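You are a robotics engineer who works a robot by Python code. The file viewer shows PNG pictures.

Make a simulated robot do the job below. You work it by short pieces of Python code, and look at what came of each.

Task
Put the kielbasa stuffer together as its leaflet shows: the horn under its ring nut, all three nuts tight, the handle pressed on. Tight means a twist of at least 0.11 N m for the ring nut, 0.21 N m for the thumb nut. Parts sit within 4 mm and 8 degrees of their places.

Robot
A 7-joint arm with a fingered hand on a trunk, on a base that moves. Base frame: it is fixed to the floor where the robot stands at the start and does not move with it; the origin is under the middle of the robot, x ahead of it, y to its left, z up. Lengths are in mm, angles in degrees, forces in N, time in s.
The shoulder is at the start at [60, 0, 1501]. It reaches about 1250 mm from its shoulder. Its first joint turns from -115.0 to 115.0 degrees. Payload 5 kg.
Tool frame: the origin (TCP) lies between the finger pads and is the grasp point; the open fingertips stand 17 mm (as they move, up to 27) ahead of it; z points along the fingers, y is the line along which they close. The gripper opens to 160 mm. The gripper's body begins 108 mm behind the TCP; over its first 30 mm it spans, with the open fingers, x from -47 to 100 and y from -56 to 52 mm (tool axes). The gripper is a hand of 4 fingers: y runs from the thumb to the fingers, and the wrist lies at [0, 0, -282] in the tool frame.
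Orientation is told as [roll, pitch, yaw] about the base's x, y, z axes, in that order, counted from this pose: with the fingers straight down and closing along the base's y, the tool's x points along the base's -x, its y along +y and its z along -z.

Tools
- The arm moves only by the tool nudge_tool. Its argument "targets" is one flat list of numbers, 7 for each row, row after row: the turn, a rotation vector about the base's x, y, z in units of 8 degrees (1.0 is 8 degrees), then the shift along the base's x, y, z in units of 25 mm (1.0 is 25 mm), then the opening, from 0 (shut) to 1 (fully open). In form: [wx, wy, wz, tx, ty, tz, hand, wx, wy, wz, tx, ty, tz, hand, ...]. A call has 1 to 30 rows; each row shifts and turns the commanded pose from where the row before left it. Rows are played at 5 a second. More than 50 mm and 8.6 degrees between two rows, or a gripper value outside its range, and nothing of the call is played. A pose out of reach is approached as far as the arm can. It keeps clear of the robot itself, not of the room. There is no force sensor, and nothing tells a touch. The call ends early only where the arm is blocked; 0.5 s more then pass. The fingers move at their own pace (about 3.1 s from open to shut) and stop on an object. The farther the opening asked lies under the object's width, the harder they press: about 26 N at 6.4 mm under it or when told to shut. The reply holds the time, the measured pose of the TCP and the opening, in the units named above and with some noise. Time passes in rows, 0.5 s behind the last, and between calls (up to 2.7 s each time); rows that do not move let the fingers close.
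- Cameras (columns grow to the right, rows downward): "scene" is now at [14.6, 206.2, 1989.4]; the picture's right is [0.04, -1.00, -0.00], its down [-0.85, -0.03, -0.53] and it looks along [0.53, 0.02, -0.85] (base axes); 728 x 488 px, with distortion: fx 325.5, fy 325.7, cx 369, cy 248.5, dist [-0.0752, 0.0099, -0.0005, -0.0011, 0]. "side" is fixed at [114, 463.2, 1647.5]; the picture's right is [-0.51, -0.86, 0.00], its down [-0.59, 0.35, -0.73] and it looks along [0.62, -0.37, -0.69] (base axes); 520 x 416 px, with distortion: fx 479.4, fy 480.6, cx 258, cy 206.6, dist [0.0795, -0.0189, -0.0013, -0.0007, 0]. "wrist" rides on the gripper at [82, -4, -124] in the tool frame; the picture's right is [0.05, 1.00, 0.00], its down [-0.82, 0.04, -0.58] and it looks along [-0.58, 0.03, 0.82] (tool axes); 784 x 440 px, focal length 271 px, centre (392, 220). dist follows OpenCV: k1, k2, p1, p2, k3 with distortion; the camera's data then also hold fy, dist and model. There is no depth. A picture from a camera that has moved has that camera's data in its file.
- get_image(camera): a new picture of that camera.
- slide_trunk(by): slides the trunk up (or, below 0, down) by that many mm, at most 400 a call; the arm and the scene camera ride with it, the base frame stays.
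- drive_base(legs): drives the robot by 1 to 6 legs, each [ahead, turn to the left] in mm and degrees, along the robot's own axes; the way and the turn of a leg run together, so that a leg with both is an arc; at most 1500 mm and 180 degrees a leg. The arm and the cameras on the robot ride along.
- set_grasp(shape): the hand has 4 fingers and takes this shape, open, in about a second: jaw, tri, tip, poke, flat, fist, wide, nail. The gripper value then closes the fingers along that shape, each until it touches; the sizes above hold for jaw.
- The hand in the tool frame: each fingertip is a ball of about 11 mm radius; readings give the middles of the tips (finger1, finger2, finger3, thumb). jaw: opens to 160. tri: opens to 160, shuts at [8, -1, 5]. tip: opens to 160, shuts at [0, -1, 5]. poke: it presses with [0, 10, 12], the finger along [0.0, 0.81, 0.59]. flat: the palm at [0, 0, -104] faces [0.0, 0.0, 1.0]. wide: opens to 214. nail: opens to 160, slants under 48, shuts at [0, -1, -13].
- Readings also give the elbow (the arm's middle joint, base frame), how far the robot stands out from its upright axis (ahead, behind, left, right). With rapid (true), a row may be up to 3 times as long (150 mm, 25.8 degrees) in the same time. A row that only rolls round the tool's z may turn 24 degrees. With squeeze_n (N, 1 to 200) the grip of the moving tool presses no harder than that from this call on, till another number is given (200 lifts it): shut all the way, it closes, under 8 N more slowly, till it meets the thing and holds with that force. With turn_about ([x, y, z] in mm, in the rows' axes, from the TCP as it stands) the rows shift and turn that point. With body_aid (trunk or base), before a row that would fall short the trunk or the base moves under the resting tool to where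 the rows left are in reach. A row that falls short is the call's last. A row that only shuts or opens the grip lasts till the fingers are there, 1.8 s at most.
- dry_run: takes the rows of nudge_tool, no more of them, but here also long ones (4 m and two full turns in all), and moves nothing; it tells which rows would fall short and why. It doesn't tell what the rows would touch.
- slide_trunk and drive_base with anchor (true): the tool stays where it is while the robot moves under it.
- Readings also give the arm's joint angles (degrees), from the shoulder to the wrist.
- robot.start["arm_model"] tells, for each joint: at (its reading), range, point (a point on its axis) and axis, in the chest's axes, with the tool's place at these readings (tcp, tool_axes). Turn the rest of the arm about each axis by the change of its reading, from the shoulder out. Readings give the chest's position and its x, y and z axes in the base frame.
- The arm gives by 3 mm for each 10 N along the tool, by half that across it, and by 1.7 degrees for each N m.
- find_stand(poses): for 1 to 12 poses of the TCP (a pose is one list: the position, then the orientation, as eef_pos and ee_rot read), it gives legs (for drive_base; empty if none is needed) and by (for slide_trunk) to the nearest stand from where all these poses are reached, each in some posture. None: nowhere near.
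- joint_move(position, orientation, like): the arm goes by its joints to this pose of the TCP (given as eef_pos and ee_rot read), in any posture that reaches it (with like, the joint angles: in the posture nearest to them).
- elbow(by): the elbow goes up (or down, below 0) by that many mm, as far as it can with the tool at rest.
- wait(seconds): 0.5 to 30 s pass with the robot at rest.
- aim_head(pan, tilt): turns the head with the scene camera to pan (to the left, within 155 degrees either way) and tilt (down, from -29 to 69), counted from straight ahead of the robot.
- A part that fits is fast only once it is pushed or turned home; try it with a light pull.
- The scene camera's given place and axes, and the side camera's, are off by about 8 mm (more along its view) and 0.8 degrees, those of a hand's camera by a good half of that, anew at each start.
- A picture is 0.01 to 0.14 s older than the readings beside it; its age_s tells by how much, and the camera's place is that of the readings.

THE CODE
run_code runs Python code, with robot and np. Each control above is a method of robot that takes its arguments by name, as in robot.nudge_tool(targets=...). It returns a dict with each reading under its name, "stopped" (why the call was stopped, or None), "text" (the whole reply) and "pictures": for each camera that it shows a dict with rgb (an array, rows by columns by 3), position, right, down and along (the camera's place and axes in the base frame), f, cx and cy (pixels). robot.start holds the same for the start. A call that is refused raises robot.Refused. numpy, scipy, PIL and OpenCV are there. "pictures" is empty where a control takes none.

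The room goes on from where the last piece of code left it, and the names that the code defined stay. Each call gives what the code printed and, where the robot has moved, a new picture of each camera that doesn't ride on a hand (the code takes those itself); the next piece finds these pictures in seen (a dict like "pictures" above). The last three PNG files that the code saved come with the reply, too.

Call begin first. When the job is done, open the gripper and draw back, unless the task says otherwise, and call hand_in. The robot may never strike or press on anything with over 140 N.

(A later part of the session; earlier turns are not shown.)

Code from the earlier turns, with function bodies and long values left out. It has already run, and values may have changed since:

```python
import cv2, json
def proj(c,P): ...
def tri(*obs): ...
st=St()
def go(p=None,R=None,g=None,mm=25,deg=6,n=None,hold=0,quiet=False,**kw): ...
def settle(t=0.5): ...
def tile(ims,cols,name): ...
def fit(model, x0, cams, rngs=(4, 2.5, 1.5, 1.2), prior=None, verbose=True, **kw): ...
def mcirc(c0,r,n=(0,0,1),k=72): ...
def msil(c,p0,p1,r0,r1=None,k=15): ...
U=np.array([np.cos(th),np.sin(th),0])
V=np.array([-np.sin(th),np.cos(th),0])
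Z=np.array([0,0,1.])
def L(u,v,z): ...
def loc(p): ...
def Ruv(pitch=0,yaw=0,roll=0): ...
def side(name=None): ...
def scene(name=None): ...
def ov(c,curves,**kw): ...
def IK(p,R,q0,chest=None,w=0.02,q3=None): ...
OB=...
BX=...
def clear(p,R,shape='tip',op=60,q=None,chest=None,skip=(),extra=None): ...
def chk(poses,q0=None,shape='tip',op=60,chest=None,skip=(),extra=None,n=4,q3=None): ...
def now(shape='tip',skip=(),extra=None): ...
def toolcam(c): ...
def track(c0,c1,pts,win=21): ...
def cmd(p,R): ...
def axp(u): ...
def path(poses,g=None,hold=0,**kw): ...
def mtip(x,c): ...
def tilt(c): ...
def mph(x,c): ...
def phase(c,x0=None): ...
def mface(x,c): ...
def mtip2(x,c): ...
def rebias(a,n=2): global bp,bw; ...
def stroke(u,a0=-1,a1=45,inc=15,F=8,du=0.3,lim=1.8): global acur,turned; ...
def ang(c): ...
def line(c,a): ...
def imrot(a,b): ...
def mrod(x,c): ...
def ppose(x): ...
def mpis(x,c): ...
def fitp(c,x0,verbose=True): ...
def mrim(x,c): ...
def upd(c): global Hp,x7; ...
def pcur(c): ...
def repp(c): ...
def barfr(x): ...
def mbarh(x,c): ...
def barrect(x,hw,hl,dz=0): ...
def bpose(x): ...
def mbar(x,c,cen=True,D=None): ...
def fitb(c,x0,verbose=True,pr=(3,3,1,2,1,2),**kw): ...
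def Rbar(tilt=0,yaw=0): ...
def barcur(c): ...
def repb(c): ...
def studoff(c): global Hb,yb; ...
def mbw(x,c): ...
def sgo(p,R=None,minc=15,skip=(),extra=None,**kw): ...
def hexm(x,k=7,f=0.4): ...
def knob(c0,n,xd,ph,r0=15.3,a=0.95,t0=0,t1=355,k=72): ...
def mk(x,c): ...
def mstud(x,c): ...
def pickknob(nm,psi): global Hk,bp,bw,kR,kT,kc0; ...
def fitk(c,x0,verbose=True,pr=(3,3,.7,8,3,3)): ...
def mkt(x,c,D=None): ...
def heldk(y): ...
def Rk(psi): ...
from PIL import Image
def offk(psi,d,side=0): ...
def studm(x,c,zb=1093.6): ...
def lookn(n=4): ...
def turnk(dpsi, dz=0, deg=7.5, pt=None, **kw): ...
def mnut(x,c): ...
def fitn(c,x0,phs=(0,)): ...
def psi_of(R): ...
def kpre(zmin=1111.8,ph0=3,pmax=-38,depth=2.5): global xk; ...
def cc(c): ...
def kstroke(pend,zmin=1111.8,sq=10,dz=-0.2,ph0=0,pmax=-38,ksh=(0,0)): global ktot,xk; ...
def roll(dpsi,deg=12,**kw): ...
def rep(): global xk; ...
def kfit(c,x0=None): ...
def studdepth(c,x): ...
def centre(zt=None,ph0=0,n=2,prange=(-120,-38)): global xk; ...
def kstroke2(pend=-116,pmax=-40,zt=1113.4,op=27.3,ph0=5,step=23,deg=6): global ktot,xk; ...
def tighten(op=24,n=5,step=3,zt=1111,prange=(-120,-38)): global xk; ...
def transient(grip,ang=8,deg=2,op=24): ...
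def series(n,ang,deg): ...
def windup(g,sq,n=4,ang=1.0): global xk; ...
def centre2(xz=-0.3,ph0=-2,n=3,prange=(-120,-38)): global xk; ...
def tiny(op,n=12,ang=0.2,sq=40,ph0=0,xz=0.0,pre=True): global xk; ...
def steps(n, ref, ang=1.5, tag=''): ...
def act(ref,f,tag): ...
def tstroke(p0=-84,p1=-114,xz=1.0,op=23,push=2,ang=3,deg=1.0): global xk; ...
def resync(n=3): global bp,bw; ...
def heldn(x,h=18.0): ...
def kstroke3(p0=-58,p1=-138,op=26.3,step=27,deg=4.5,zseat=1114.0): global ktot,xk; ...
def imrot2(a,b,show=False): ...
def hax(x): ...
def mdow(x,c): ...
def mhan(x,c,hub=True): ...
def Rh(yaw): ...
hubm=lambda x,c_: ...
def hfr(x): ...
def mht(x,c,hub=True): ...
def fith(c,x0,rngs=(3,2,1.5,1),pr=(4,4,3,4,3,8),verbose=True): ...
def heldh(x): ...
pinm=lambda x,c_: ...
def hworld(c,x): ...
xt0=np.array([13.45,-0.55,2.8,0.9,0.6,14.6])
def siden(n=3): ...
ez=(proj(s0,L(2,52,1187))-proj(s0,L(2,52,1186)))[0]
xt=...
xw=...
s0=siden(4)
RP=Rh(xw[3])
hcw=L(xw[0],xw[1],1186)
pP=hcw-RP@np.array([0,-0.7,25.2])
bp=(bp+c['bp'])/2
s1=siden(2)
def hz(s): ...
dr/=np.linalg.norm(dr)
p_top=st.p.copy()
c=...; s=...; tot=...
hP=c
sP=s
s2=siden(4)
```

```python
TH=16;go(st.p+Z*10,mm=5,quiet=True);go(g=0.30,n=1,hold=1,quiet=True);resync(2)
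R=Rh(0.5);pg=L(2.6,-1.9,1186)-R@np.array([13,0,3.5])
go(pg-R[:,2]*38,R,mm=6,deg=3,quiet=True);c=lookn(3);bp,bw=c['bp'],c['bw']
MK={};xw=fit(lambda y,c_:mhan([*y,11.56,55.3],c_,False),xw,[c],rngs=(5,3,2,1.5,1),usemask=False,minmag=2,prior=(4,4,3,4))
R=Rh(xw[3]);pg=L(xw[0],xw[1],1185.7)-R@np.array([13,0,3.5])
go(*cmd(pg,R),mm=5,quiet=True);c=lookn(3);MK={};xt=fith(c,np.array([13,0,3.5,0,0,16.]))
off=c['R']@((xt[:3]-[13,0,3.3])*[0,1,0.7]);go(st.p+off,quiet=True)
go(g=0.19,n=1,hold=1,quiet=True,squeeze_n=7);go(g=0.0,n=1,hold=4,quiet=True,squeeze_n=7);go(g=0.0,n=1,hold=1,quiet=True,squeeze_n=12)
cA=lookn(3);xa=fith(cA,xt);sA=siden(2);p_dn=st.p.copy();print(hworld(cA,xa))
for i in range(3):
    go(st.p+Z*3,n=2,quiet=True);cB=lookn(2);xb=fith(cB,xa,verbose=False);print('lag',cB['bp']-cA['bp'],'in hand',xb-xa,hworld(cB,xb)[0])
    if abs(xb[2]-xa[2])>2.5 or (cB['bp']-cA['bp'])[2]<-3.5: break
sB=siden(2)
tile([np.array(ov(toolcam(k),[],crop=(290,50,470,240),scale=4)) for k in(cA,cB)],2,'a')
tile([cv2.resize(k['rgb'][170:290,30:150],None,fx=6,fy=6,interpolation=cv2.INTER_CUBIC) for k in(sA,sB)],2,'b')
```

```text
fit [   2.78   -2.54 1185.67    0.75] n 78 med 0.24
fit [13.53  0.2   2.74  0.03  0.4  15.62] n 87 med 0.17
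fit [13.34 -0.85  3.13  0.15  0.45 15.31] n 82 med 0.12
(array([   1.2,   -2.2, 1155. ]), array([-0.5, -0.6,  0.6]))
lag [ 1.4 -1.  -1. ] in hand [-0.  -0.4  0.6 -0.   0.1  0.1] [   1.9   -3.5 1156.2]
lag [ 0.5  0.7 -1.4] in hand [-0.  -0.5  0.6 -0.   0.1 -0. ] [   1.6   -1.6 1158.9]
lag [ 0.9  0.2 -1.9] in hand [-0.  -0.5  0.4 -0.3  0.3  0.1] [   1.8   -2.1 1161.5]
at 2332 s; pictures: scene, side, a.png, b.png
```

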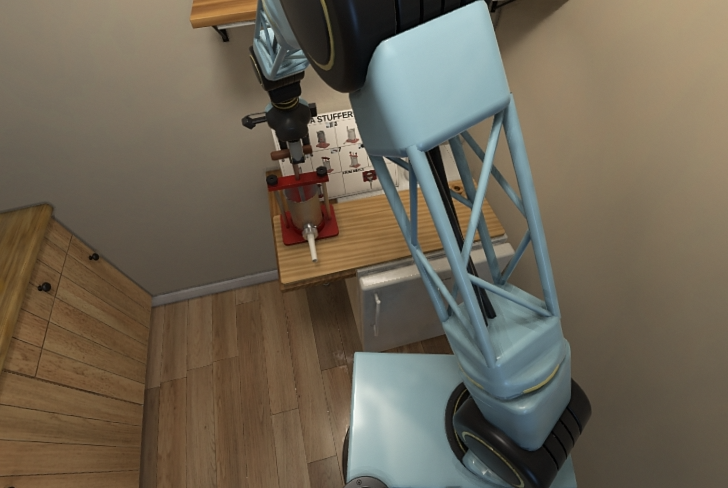

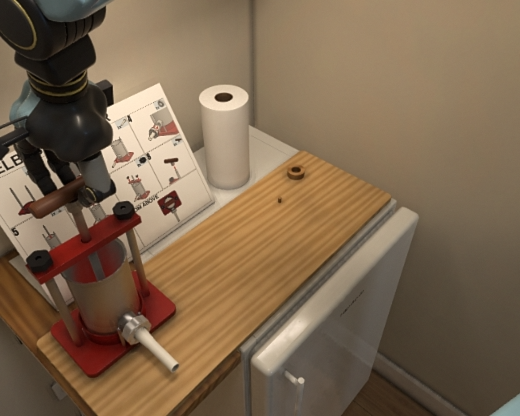

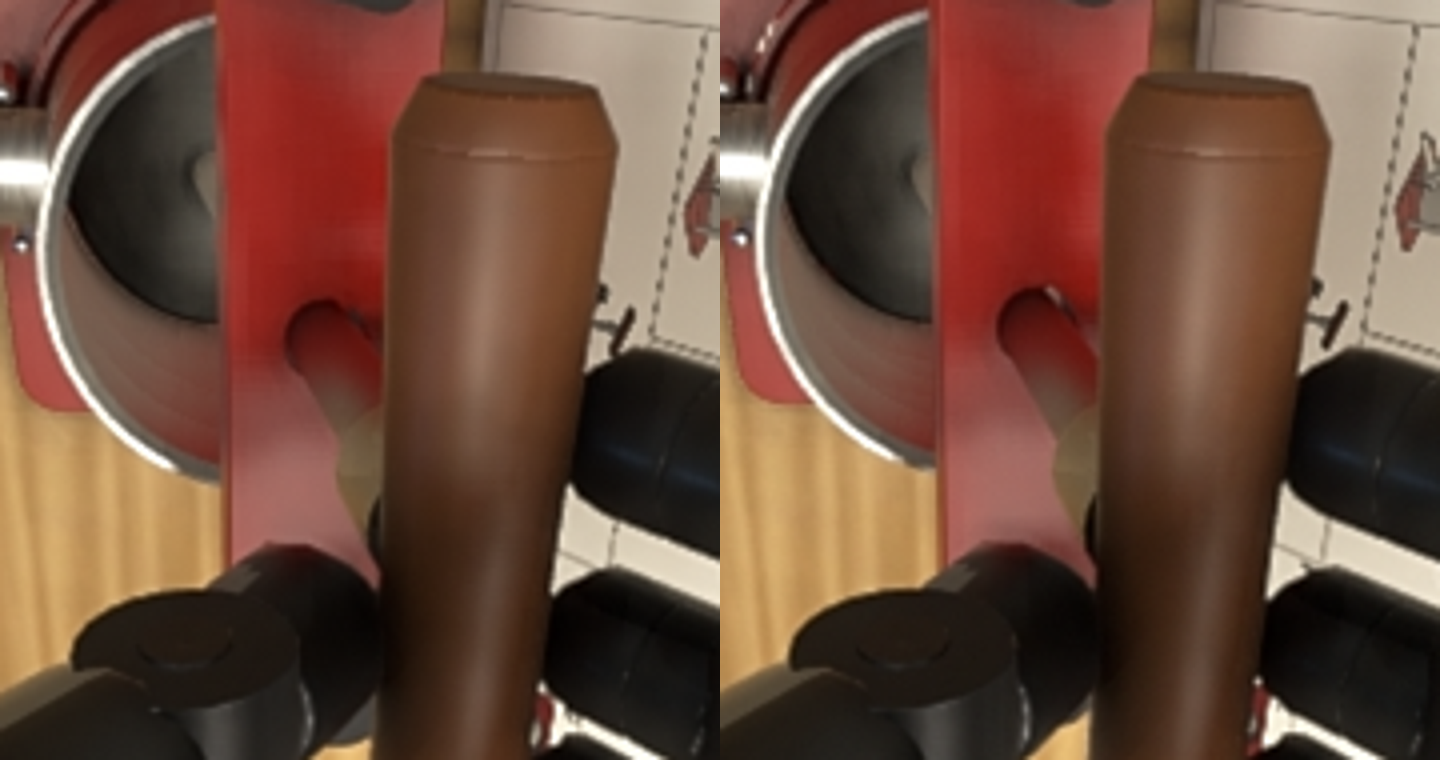

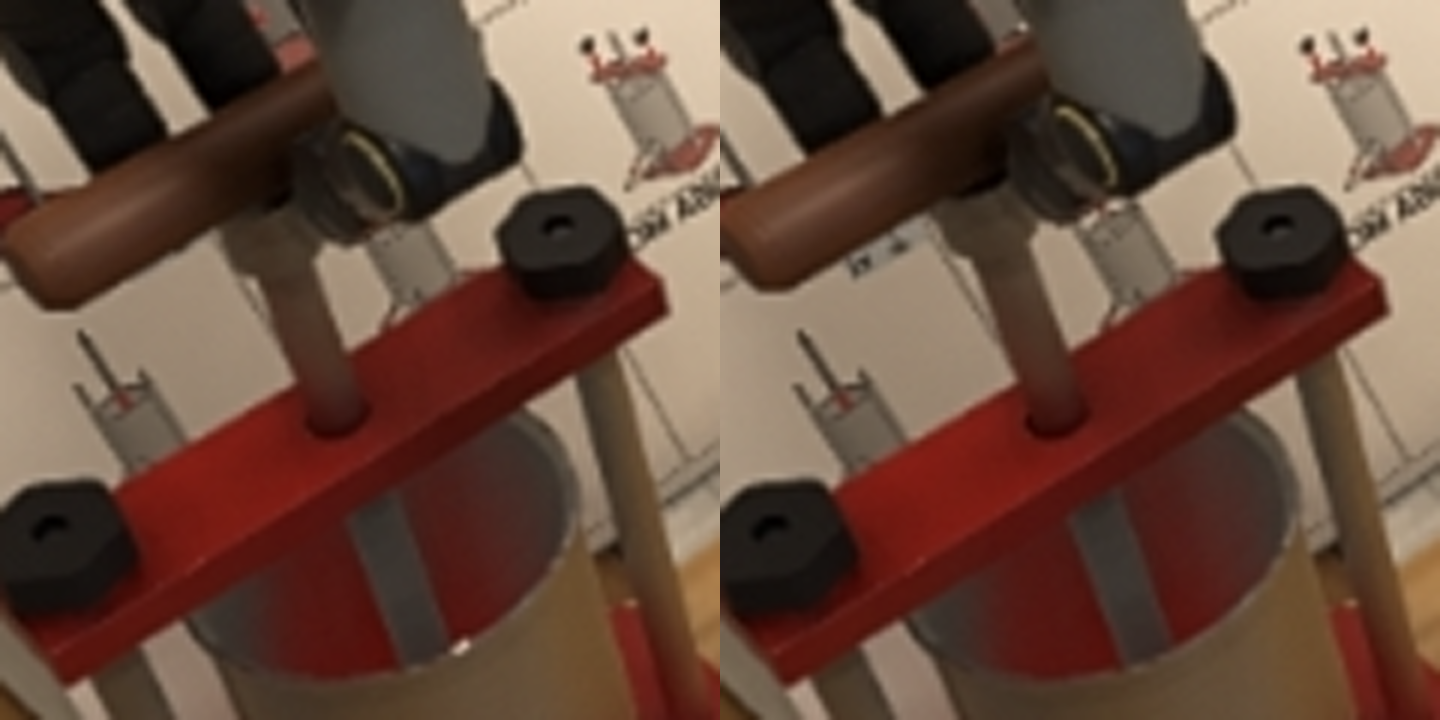

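```python
go(p_dn,mm=2,quiet=True);go(st.p-Z*2,n=2,quiet=True);c=lookn(3);xb=fith(c,xa,verbose=False);print('lag',c['bp']-cA['bp'],hworld(c,xb))
go(st.p+Z*2,n=2,quiet=True)
go(g=0.32,n=1,hold=1,quiet=True,squeeze_n=200);go(st.p-st.R[:,2]*38,mm=5,quiet=True);c=resync(4)
MK={};xw2=fit(lambda y,c_:mhan([*y,11.56,55.3],c_,False),xw,[c],rngs=(5,3,2,1.5,1),usemask=False,minmag=2,prior=(4,4,3,4))
s3=siden(3);print('vs before pull',track(s2,s3,np.array([[34.,214],[40,216],[101,180]]),9).round(2))
poses=[(st.p,st.R),(L(-110,-15,1235),st.R),(L(-200,-20,1200),Ruv(12,-30)),(L(-170,0,1130),Ruv(15,0))]
chk(poses,shape='jaw',op=52,n=8,skip=('rod',))
tile([cv2.resize(k['rgb'][150:260,20:130],None,fx=6,fy=6,interpolation=cv2.INTER_CUBIC) for k in(s2,s3)],2,'b')
```

```text
lag [ 0.8 -0.4  2.9] (array([   1.6,   -2.7, 1156.1]), array([-0.3, -0.7,  1. ]))
fit [   2.27   -2.85 1185.4     0.89] n 76 med 0.28
vs before pull [[ 0.5 -0.3]
 [ 0.6  0. ]
 [14.3 -2.9]]
[-110.  -15. 1235.] [-54.  19. -18. 111.   1.  36.  20.] e 0.0 [(53, 'shelf'), (102, 'postR'), (109, 'bar')]
[-200.  -20. 1200.] [-51.  16.  -8. 119. -13.  39. -24.] e 0.0 [(129, 'postR'), (136, 'postL'), (144, 'bar')]
[-170.    0. 1130.] [-43.  22.   0. 121. -16.  24. -50.] e 0.0 [(112, 'cyl'), (117, 'bar'), (121, 'postL')]
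at 2343 s; pictures: scene, side, b.png
```

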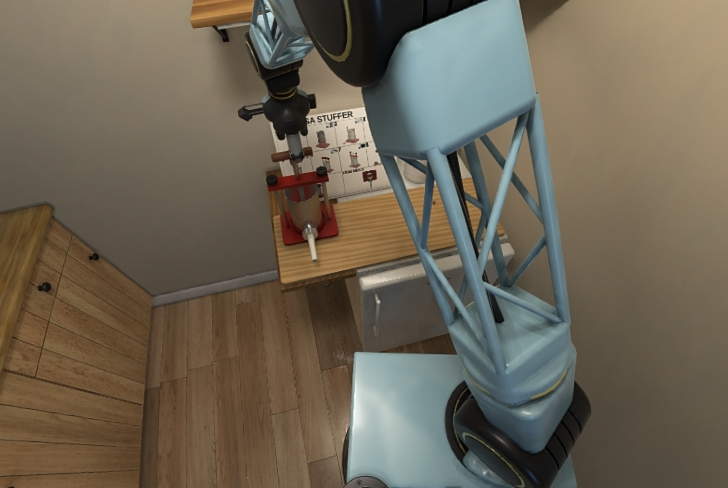

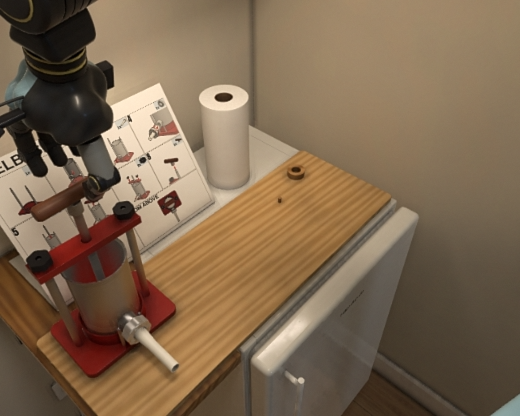

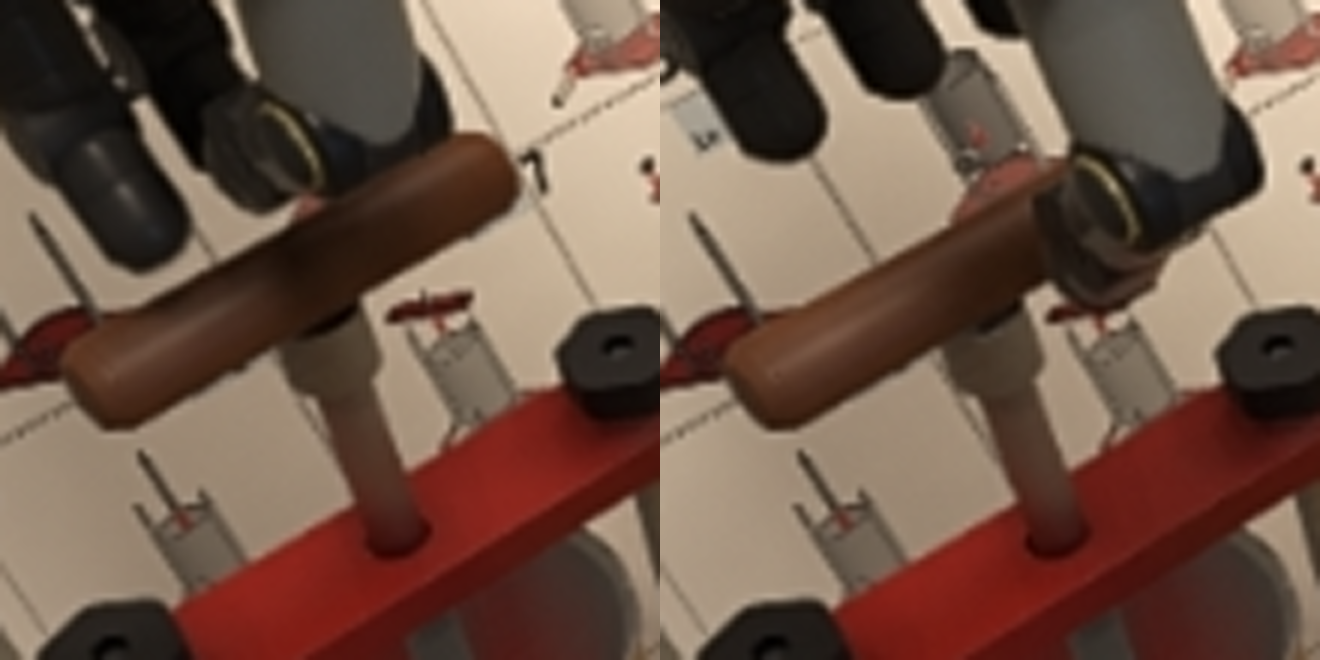

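```python
OB['rod']=((2,-2,900),(2,-2,1173),7);BX['hdl']=((-10,-58,1173),(14,54,1197.5))
for k in('handle','handle2','handle3'): OB.pop(k,None)
go(st.p+Z*8,quiet=True);iv=[]
for p,R in[(L(-110,-15,1240),st.R),(L(-200,-20,1200),Ruv(12,-30))]:
    sgo(p,R,minc=8,mm=20);iv.append(lookn(2))
go(g=0.75,n=1,hold=1,quiet=True)
sgo(L(-130,0,1115),Ruv(18,0),minc=15,mm=20);iv.append(lookn(3))
sgo(L(-130,-60,1010),Ruv(5,20),minc=15,mm=20);iv.append(lookn(3))
tile([c['rgb'] for c in iv],2,'a')
Image.fromarray(np.array(ov(iv[2],[],center=L(2,-2,1140),half=(150,110),scale=4.5)))  .rotate(180).save('b.png')
Image.fromarray(np.array(ov(iv[3],[],center=L(-90,-2,915),half=(130,110),scale=4.5))).rotate(180).save('c.png')
```

```text
[-110.   -15.2 1240.5] [-53.7, 18.4, -17.5, 110.6, -0.5, 36.8, 20.7] elbow [-562.7 -129.2 1763. ] [(68, 'hdl'), (89, 'rod'), (135, 'postR')]
[-200.2  -19.1 1203.2] [-51.5, 15.5, -8.4, 119.6, -13.0, 38.6, -23.5] elbow [-579.3 -140.8 1770.9] [(132, 'hdl'), (142, 'rod'), (166, 'bar')]
[-131.5    0.1 1116.5] [-42.8, 25.6, -1.6, 118.7, -19.7, 20.2, -47.9] elbow [-495.8 -126.  1734.6] [(77, 'bar'), (78, 'postL'), (89, 'cyl')]
[-130.2  -59.5 1013. ] [-22.0, 37.6, 13.4, 114.3, -18.5, 24.6, -77.9] elbow [-391.  -192.7 1673.5] [(55, 'hornin'), (67, 'cyl'), (69, 'postR')]
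at 2361 s; pictures: scene, side, a.png, b.png, c.png
```

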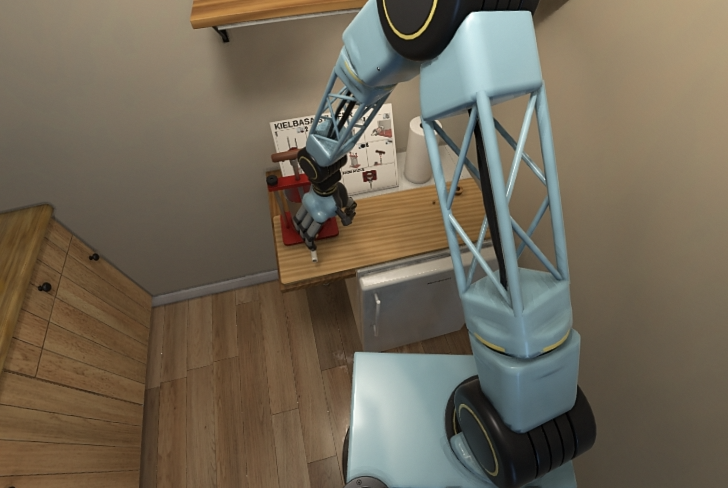

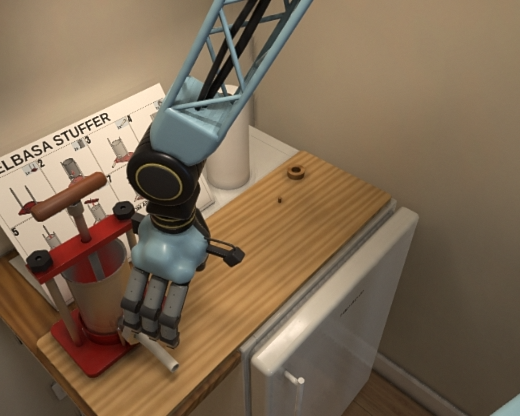

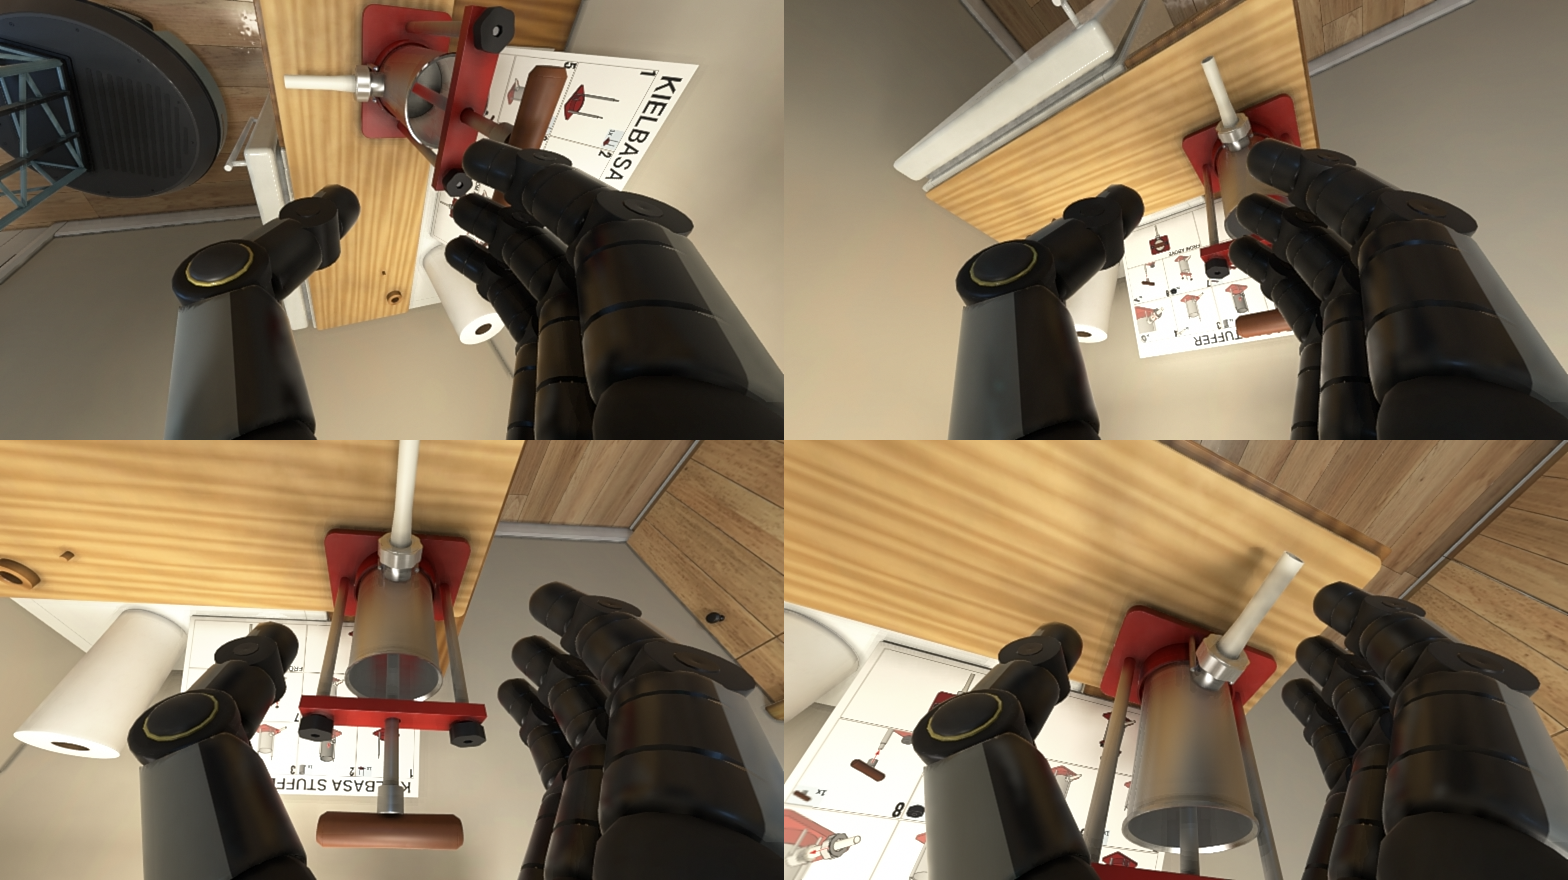

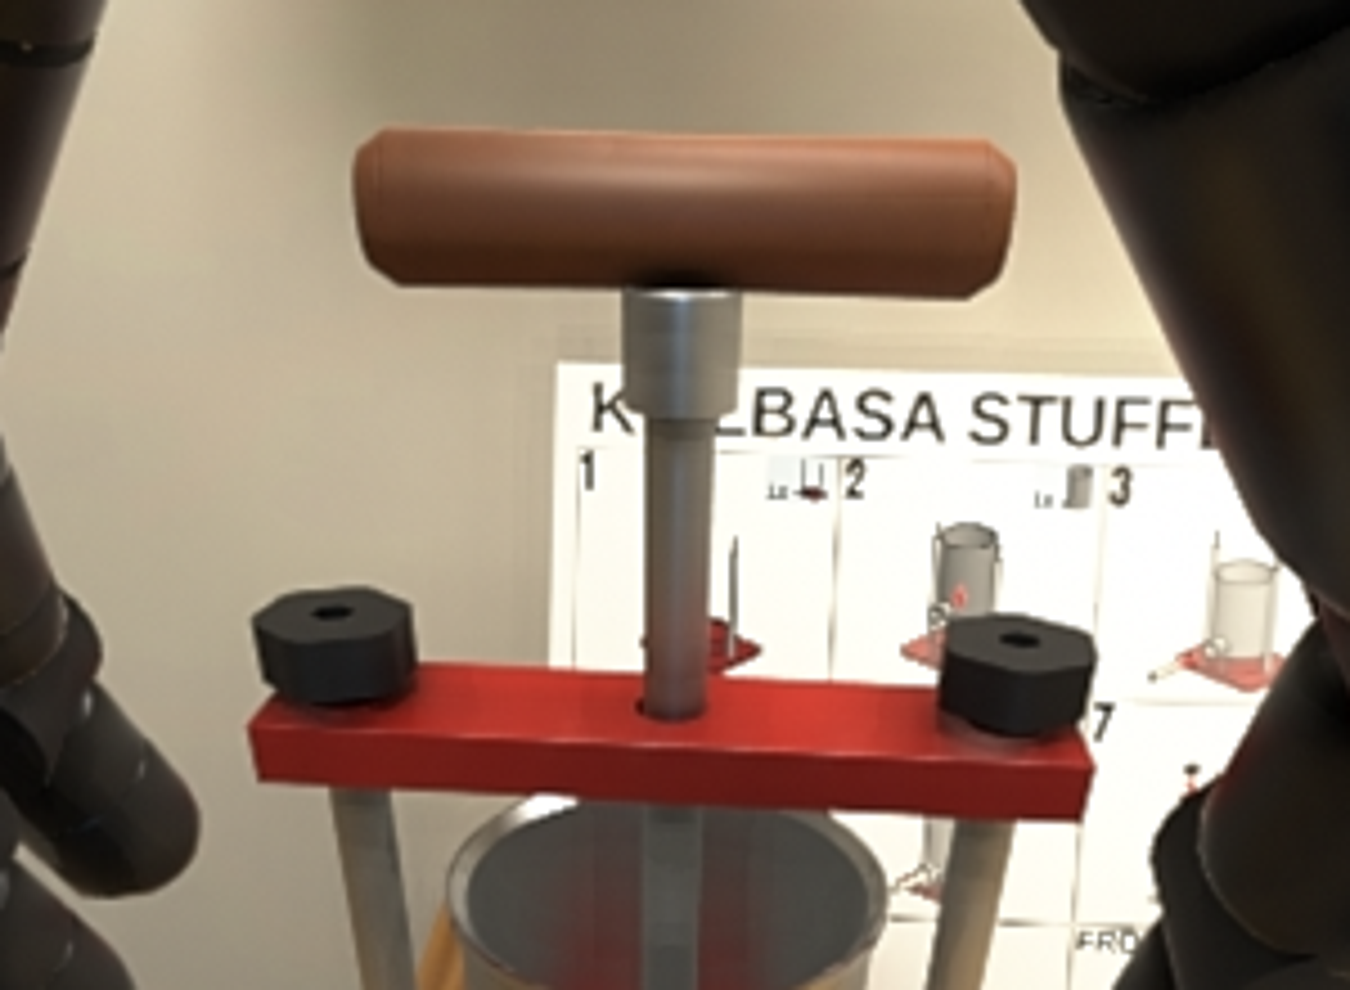

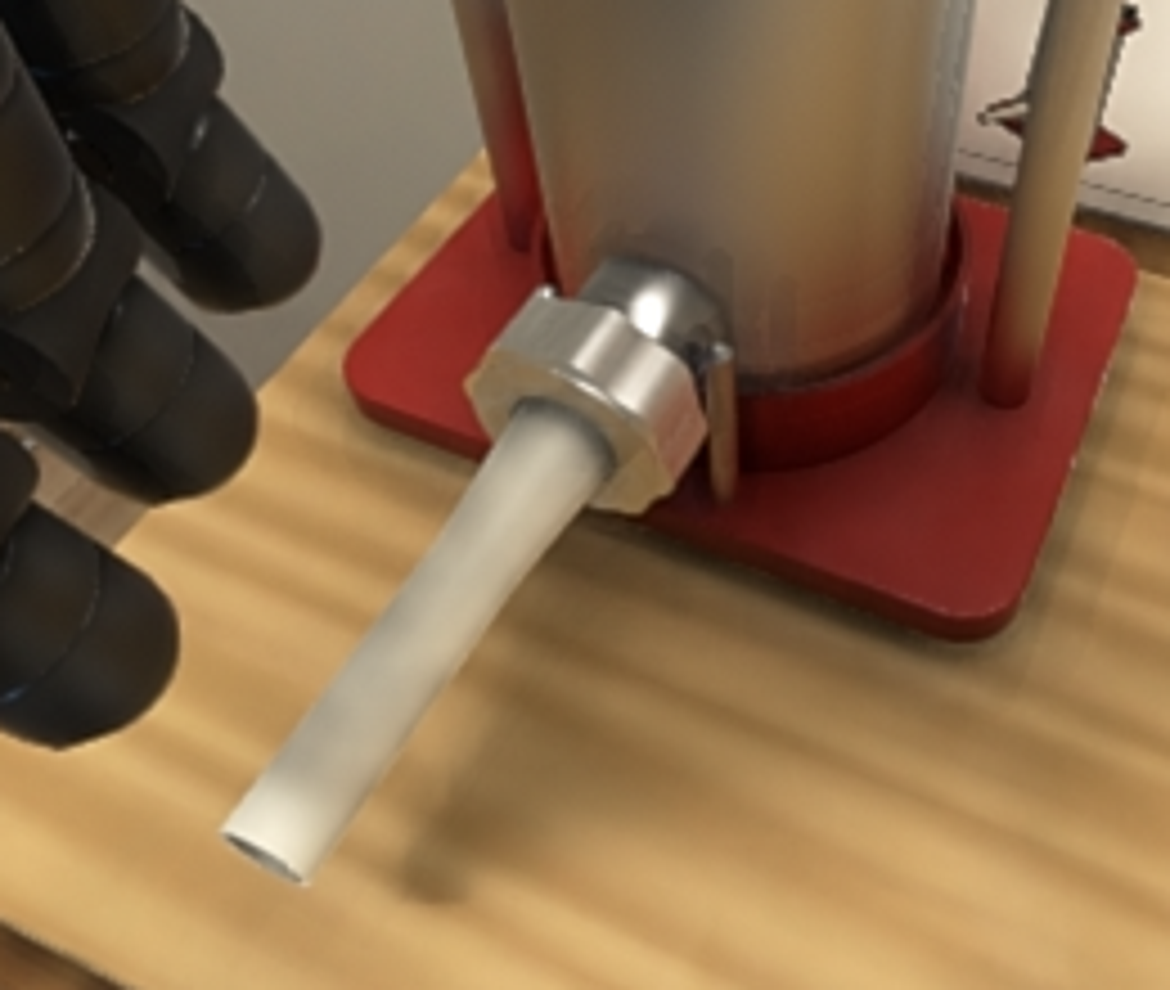

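```python
def rimm(x,c):
    p,t=mcirc(L(x[0],x[1],x[2]),x[3],k=60);w=c['position']-L(x[0],x[1],x[2]);w[2]=0;w/=np.linalg.norm(w)
    return msil(c,L(x[4],x[5],925),L(x[4]+(x[0]-x[4])*115/129,x[5]+(x[1]-x[5])*115/129,1040),x[3],k=20)
xc=fit(rimm,[2,-2,1054,50,2,-2],[iv[2],iv[3],iv[0]],rngs=(3,2,1.5,1),usemask=False,minmag=2,prior=(4,4,.01,2,4,4))
tip,e=tri((iv[0],(285,81.5)),(iv[1],(424.5,59)),(iv[3],(509,119)));print('horn tip',loc(tip),e)
t=loc(tip);print('horn yaw deg',np.degrees(np.arctan2(-(t[1]-xc[5]),-(t[0]-xc[4]))),'posts yaw',np.degrees(np.arctan2(-(3.7-0.8),144.2)),'post centre',(3.7+0.8)/2,(70-74.2)/2)
sgo(L(-200,-120,1080),Ruv(5,10),minc=15,mm=20);sgo(L(-260,-260,1150),Ruv(0,-10),minc=15,mm=25)
go(g=1.0,n=1,hold=2,quiet=True);settle(2);print(st.last['opening'],now() if 0 else '')
sZ=side();sC=scene();st0=robot.start['pictures']
tile([cv2.resize(k,None,fx=1.5,fy=1.5,interpolation=cv2.INTER_CUBIC) for k in(st0['side']['rgb'],sZ['rgb'])],2,'a')
tile([np.array(ov(c,[rimm(xc,c)[0]],center=L(2,-2,985),half=110,scale=3)) for c in(iv[2],iv[3])],2,'b')
```

```text
fit [  -0.68   -2.4  1054.     49.95    1.1    -0.31] n 95 med 0.29
horn tip [-179.8    2.9  928.8] [1.4, 1.7, 0.4]
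horn yaw deg -1.0140771989879325 posts yaw -1.1521176501678543 post centre 2.25 -2.1000000000000014
[-200.1 -118.6 1082.1] [-16.9, 24.8, 14.2, 125.6, -13.9, 25.6, -74.8] elbow [-478.9 -224.8 1737.5] [(129, 'cyl'), (131, 'hornin'), (154, 'bar')]
[-259.4 -259.  1152.2] [-2.2, 13.3, 12.4, 130.3, -4.6, 36.3, -78.7] elbow [-573.5 -261.  1776.9] [(195, 'hshelf'), (221, 'bar'), (222, 'postR')]
159.9
at 2370 s; pictures: scene, side, a.png, b.png
```

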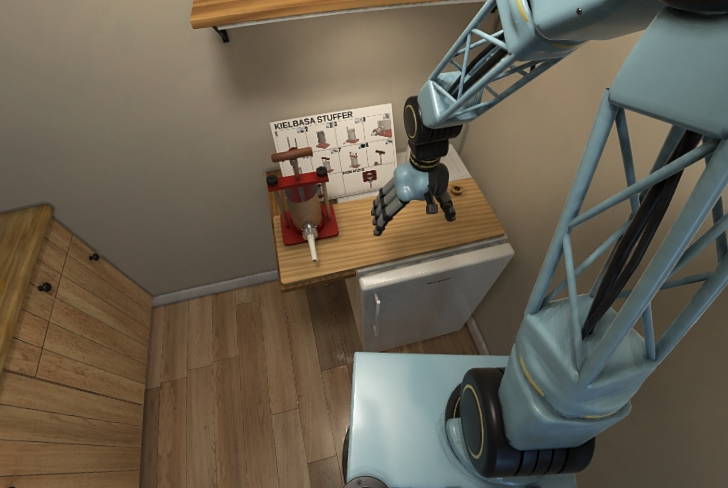

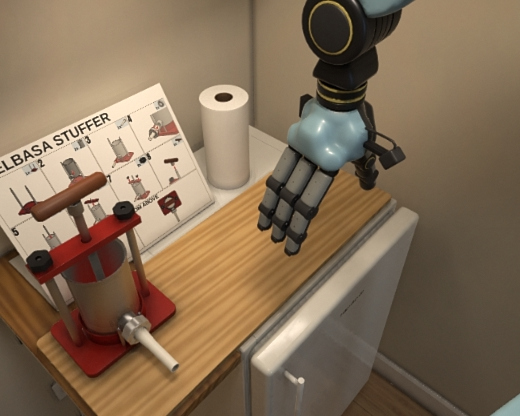

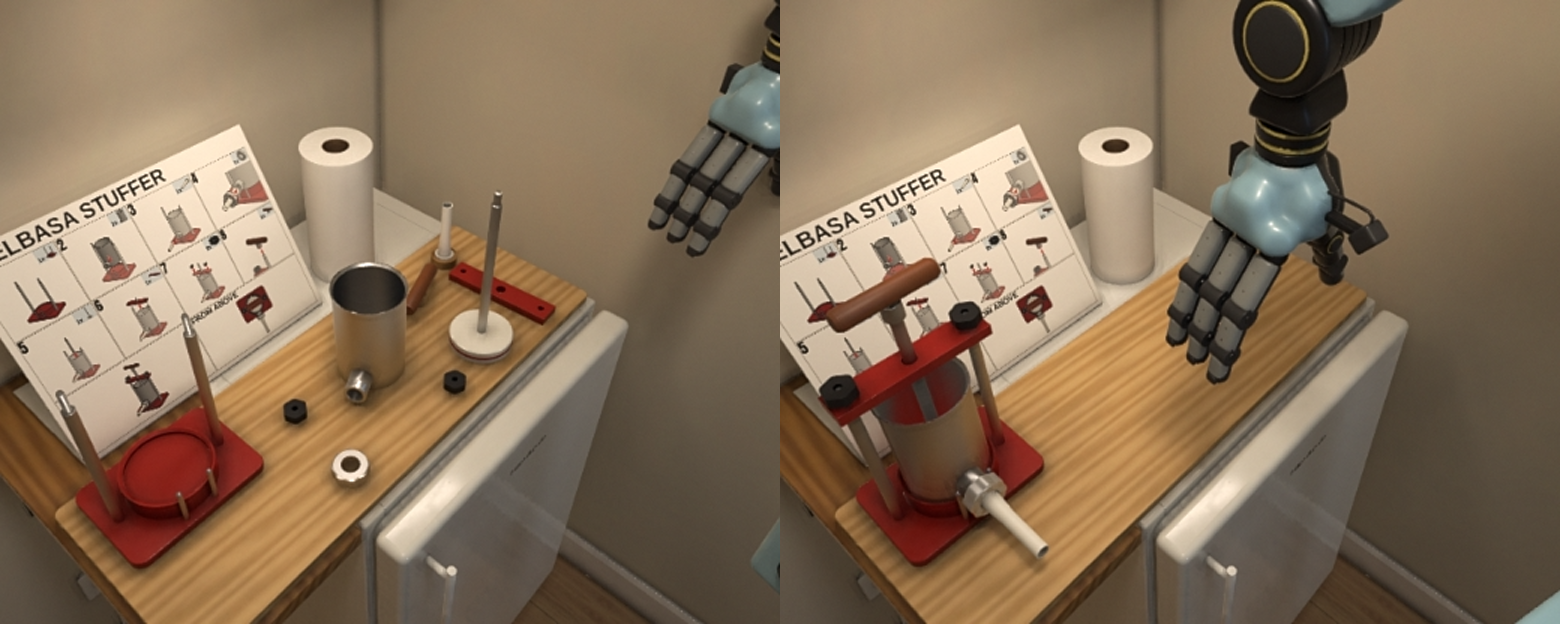

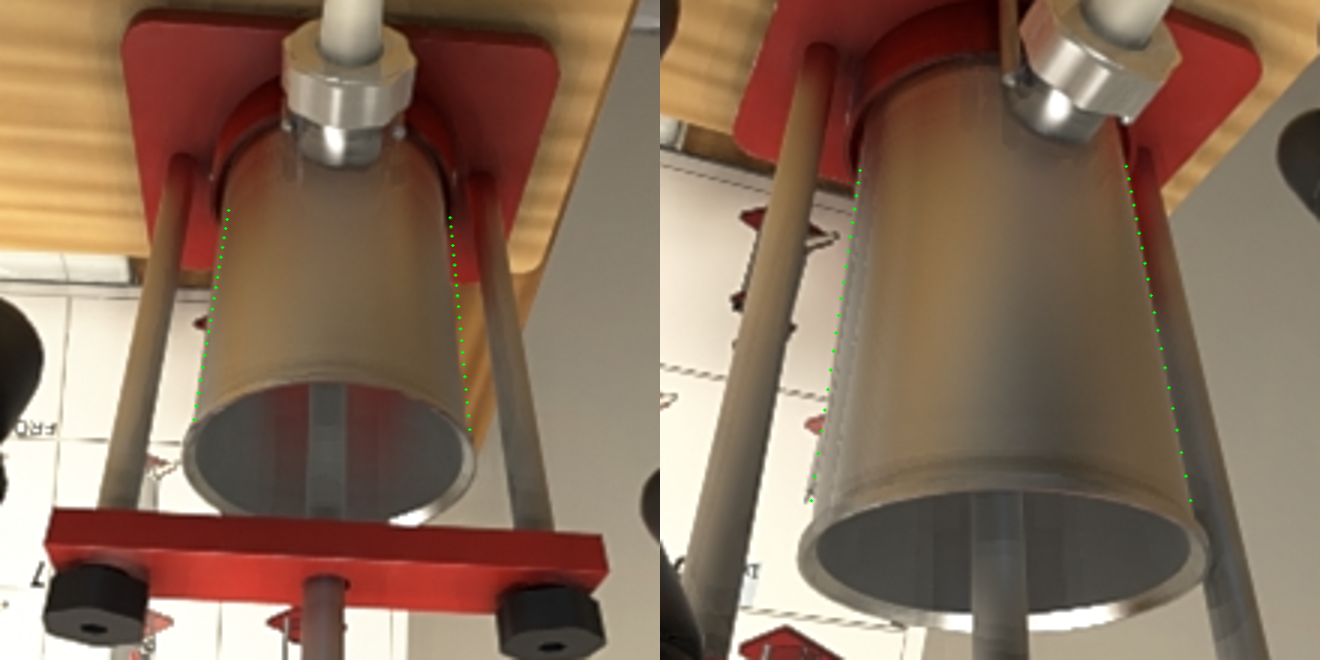

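Request:
hand_in()

```text
Handed in.
```

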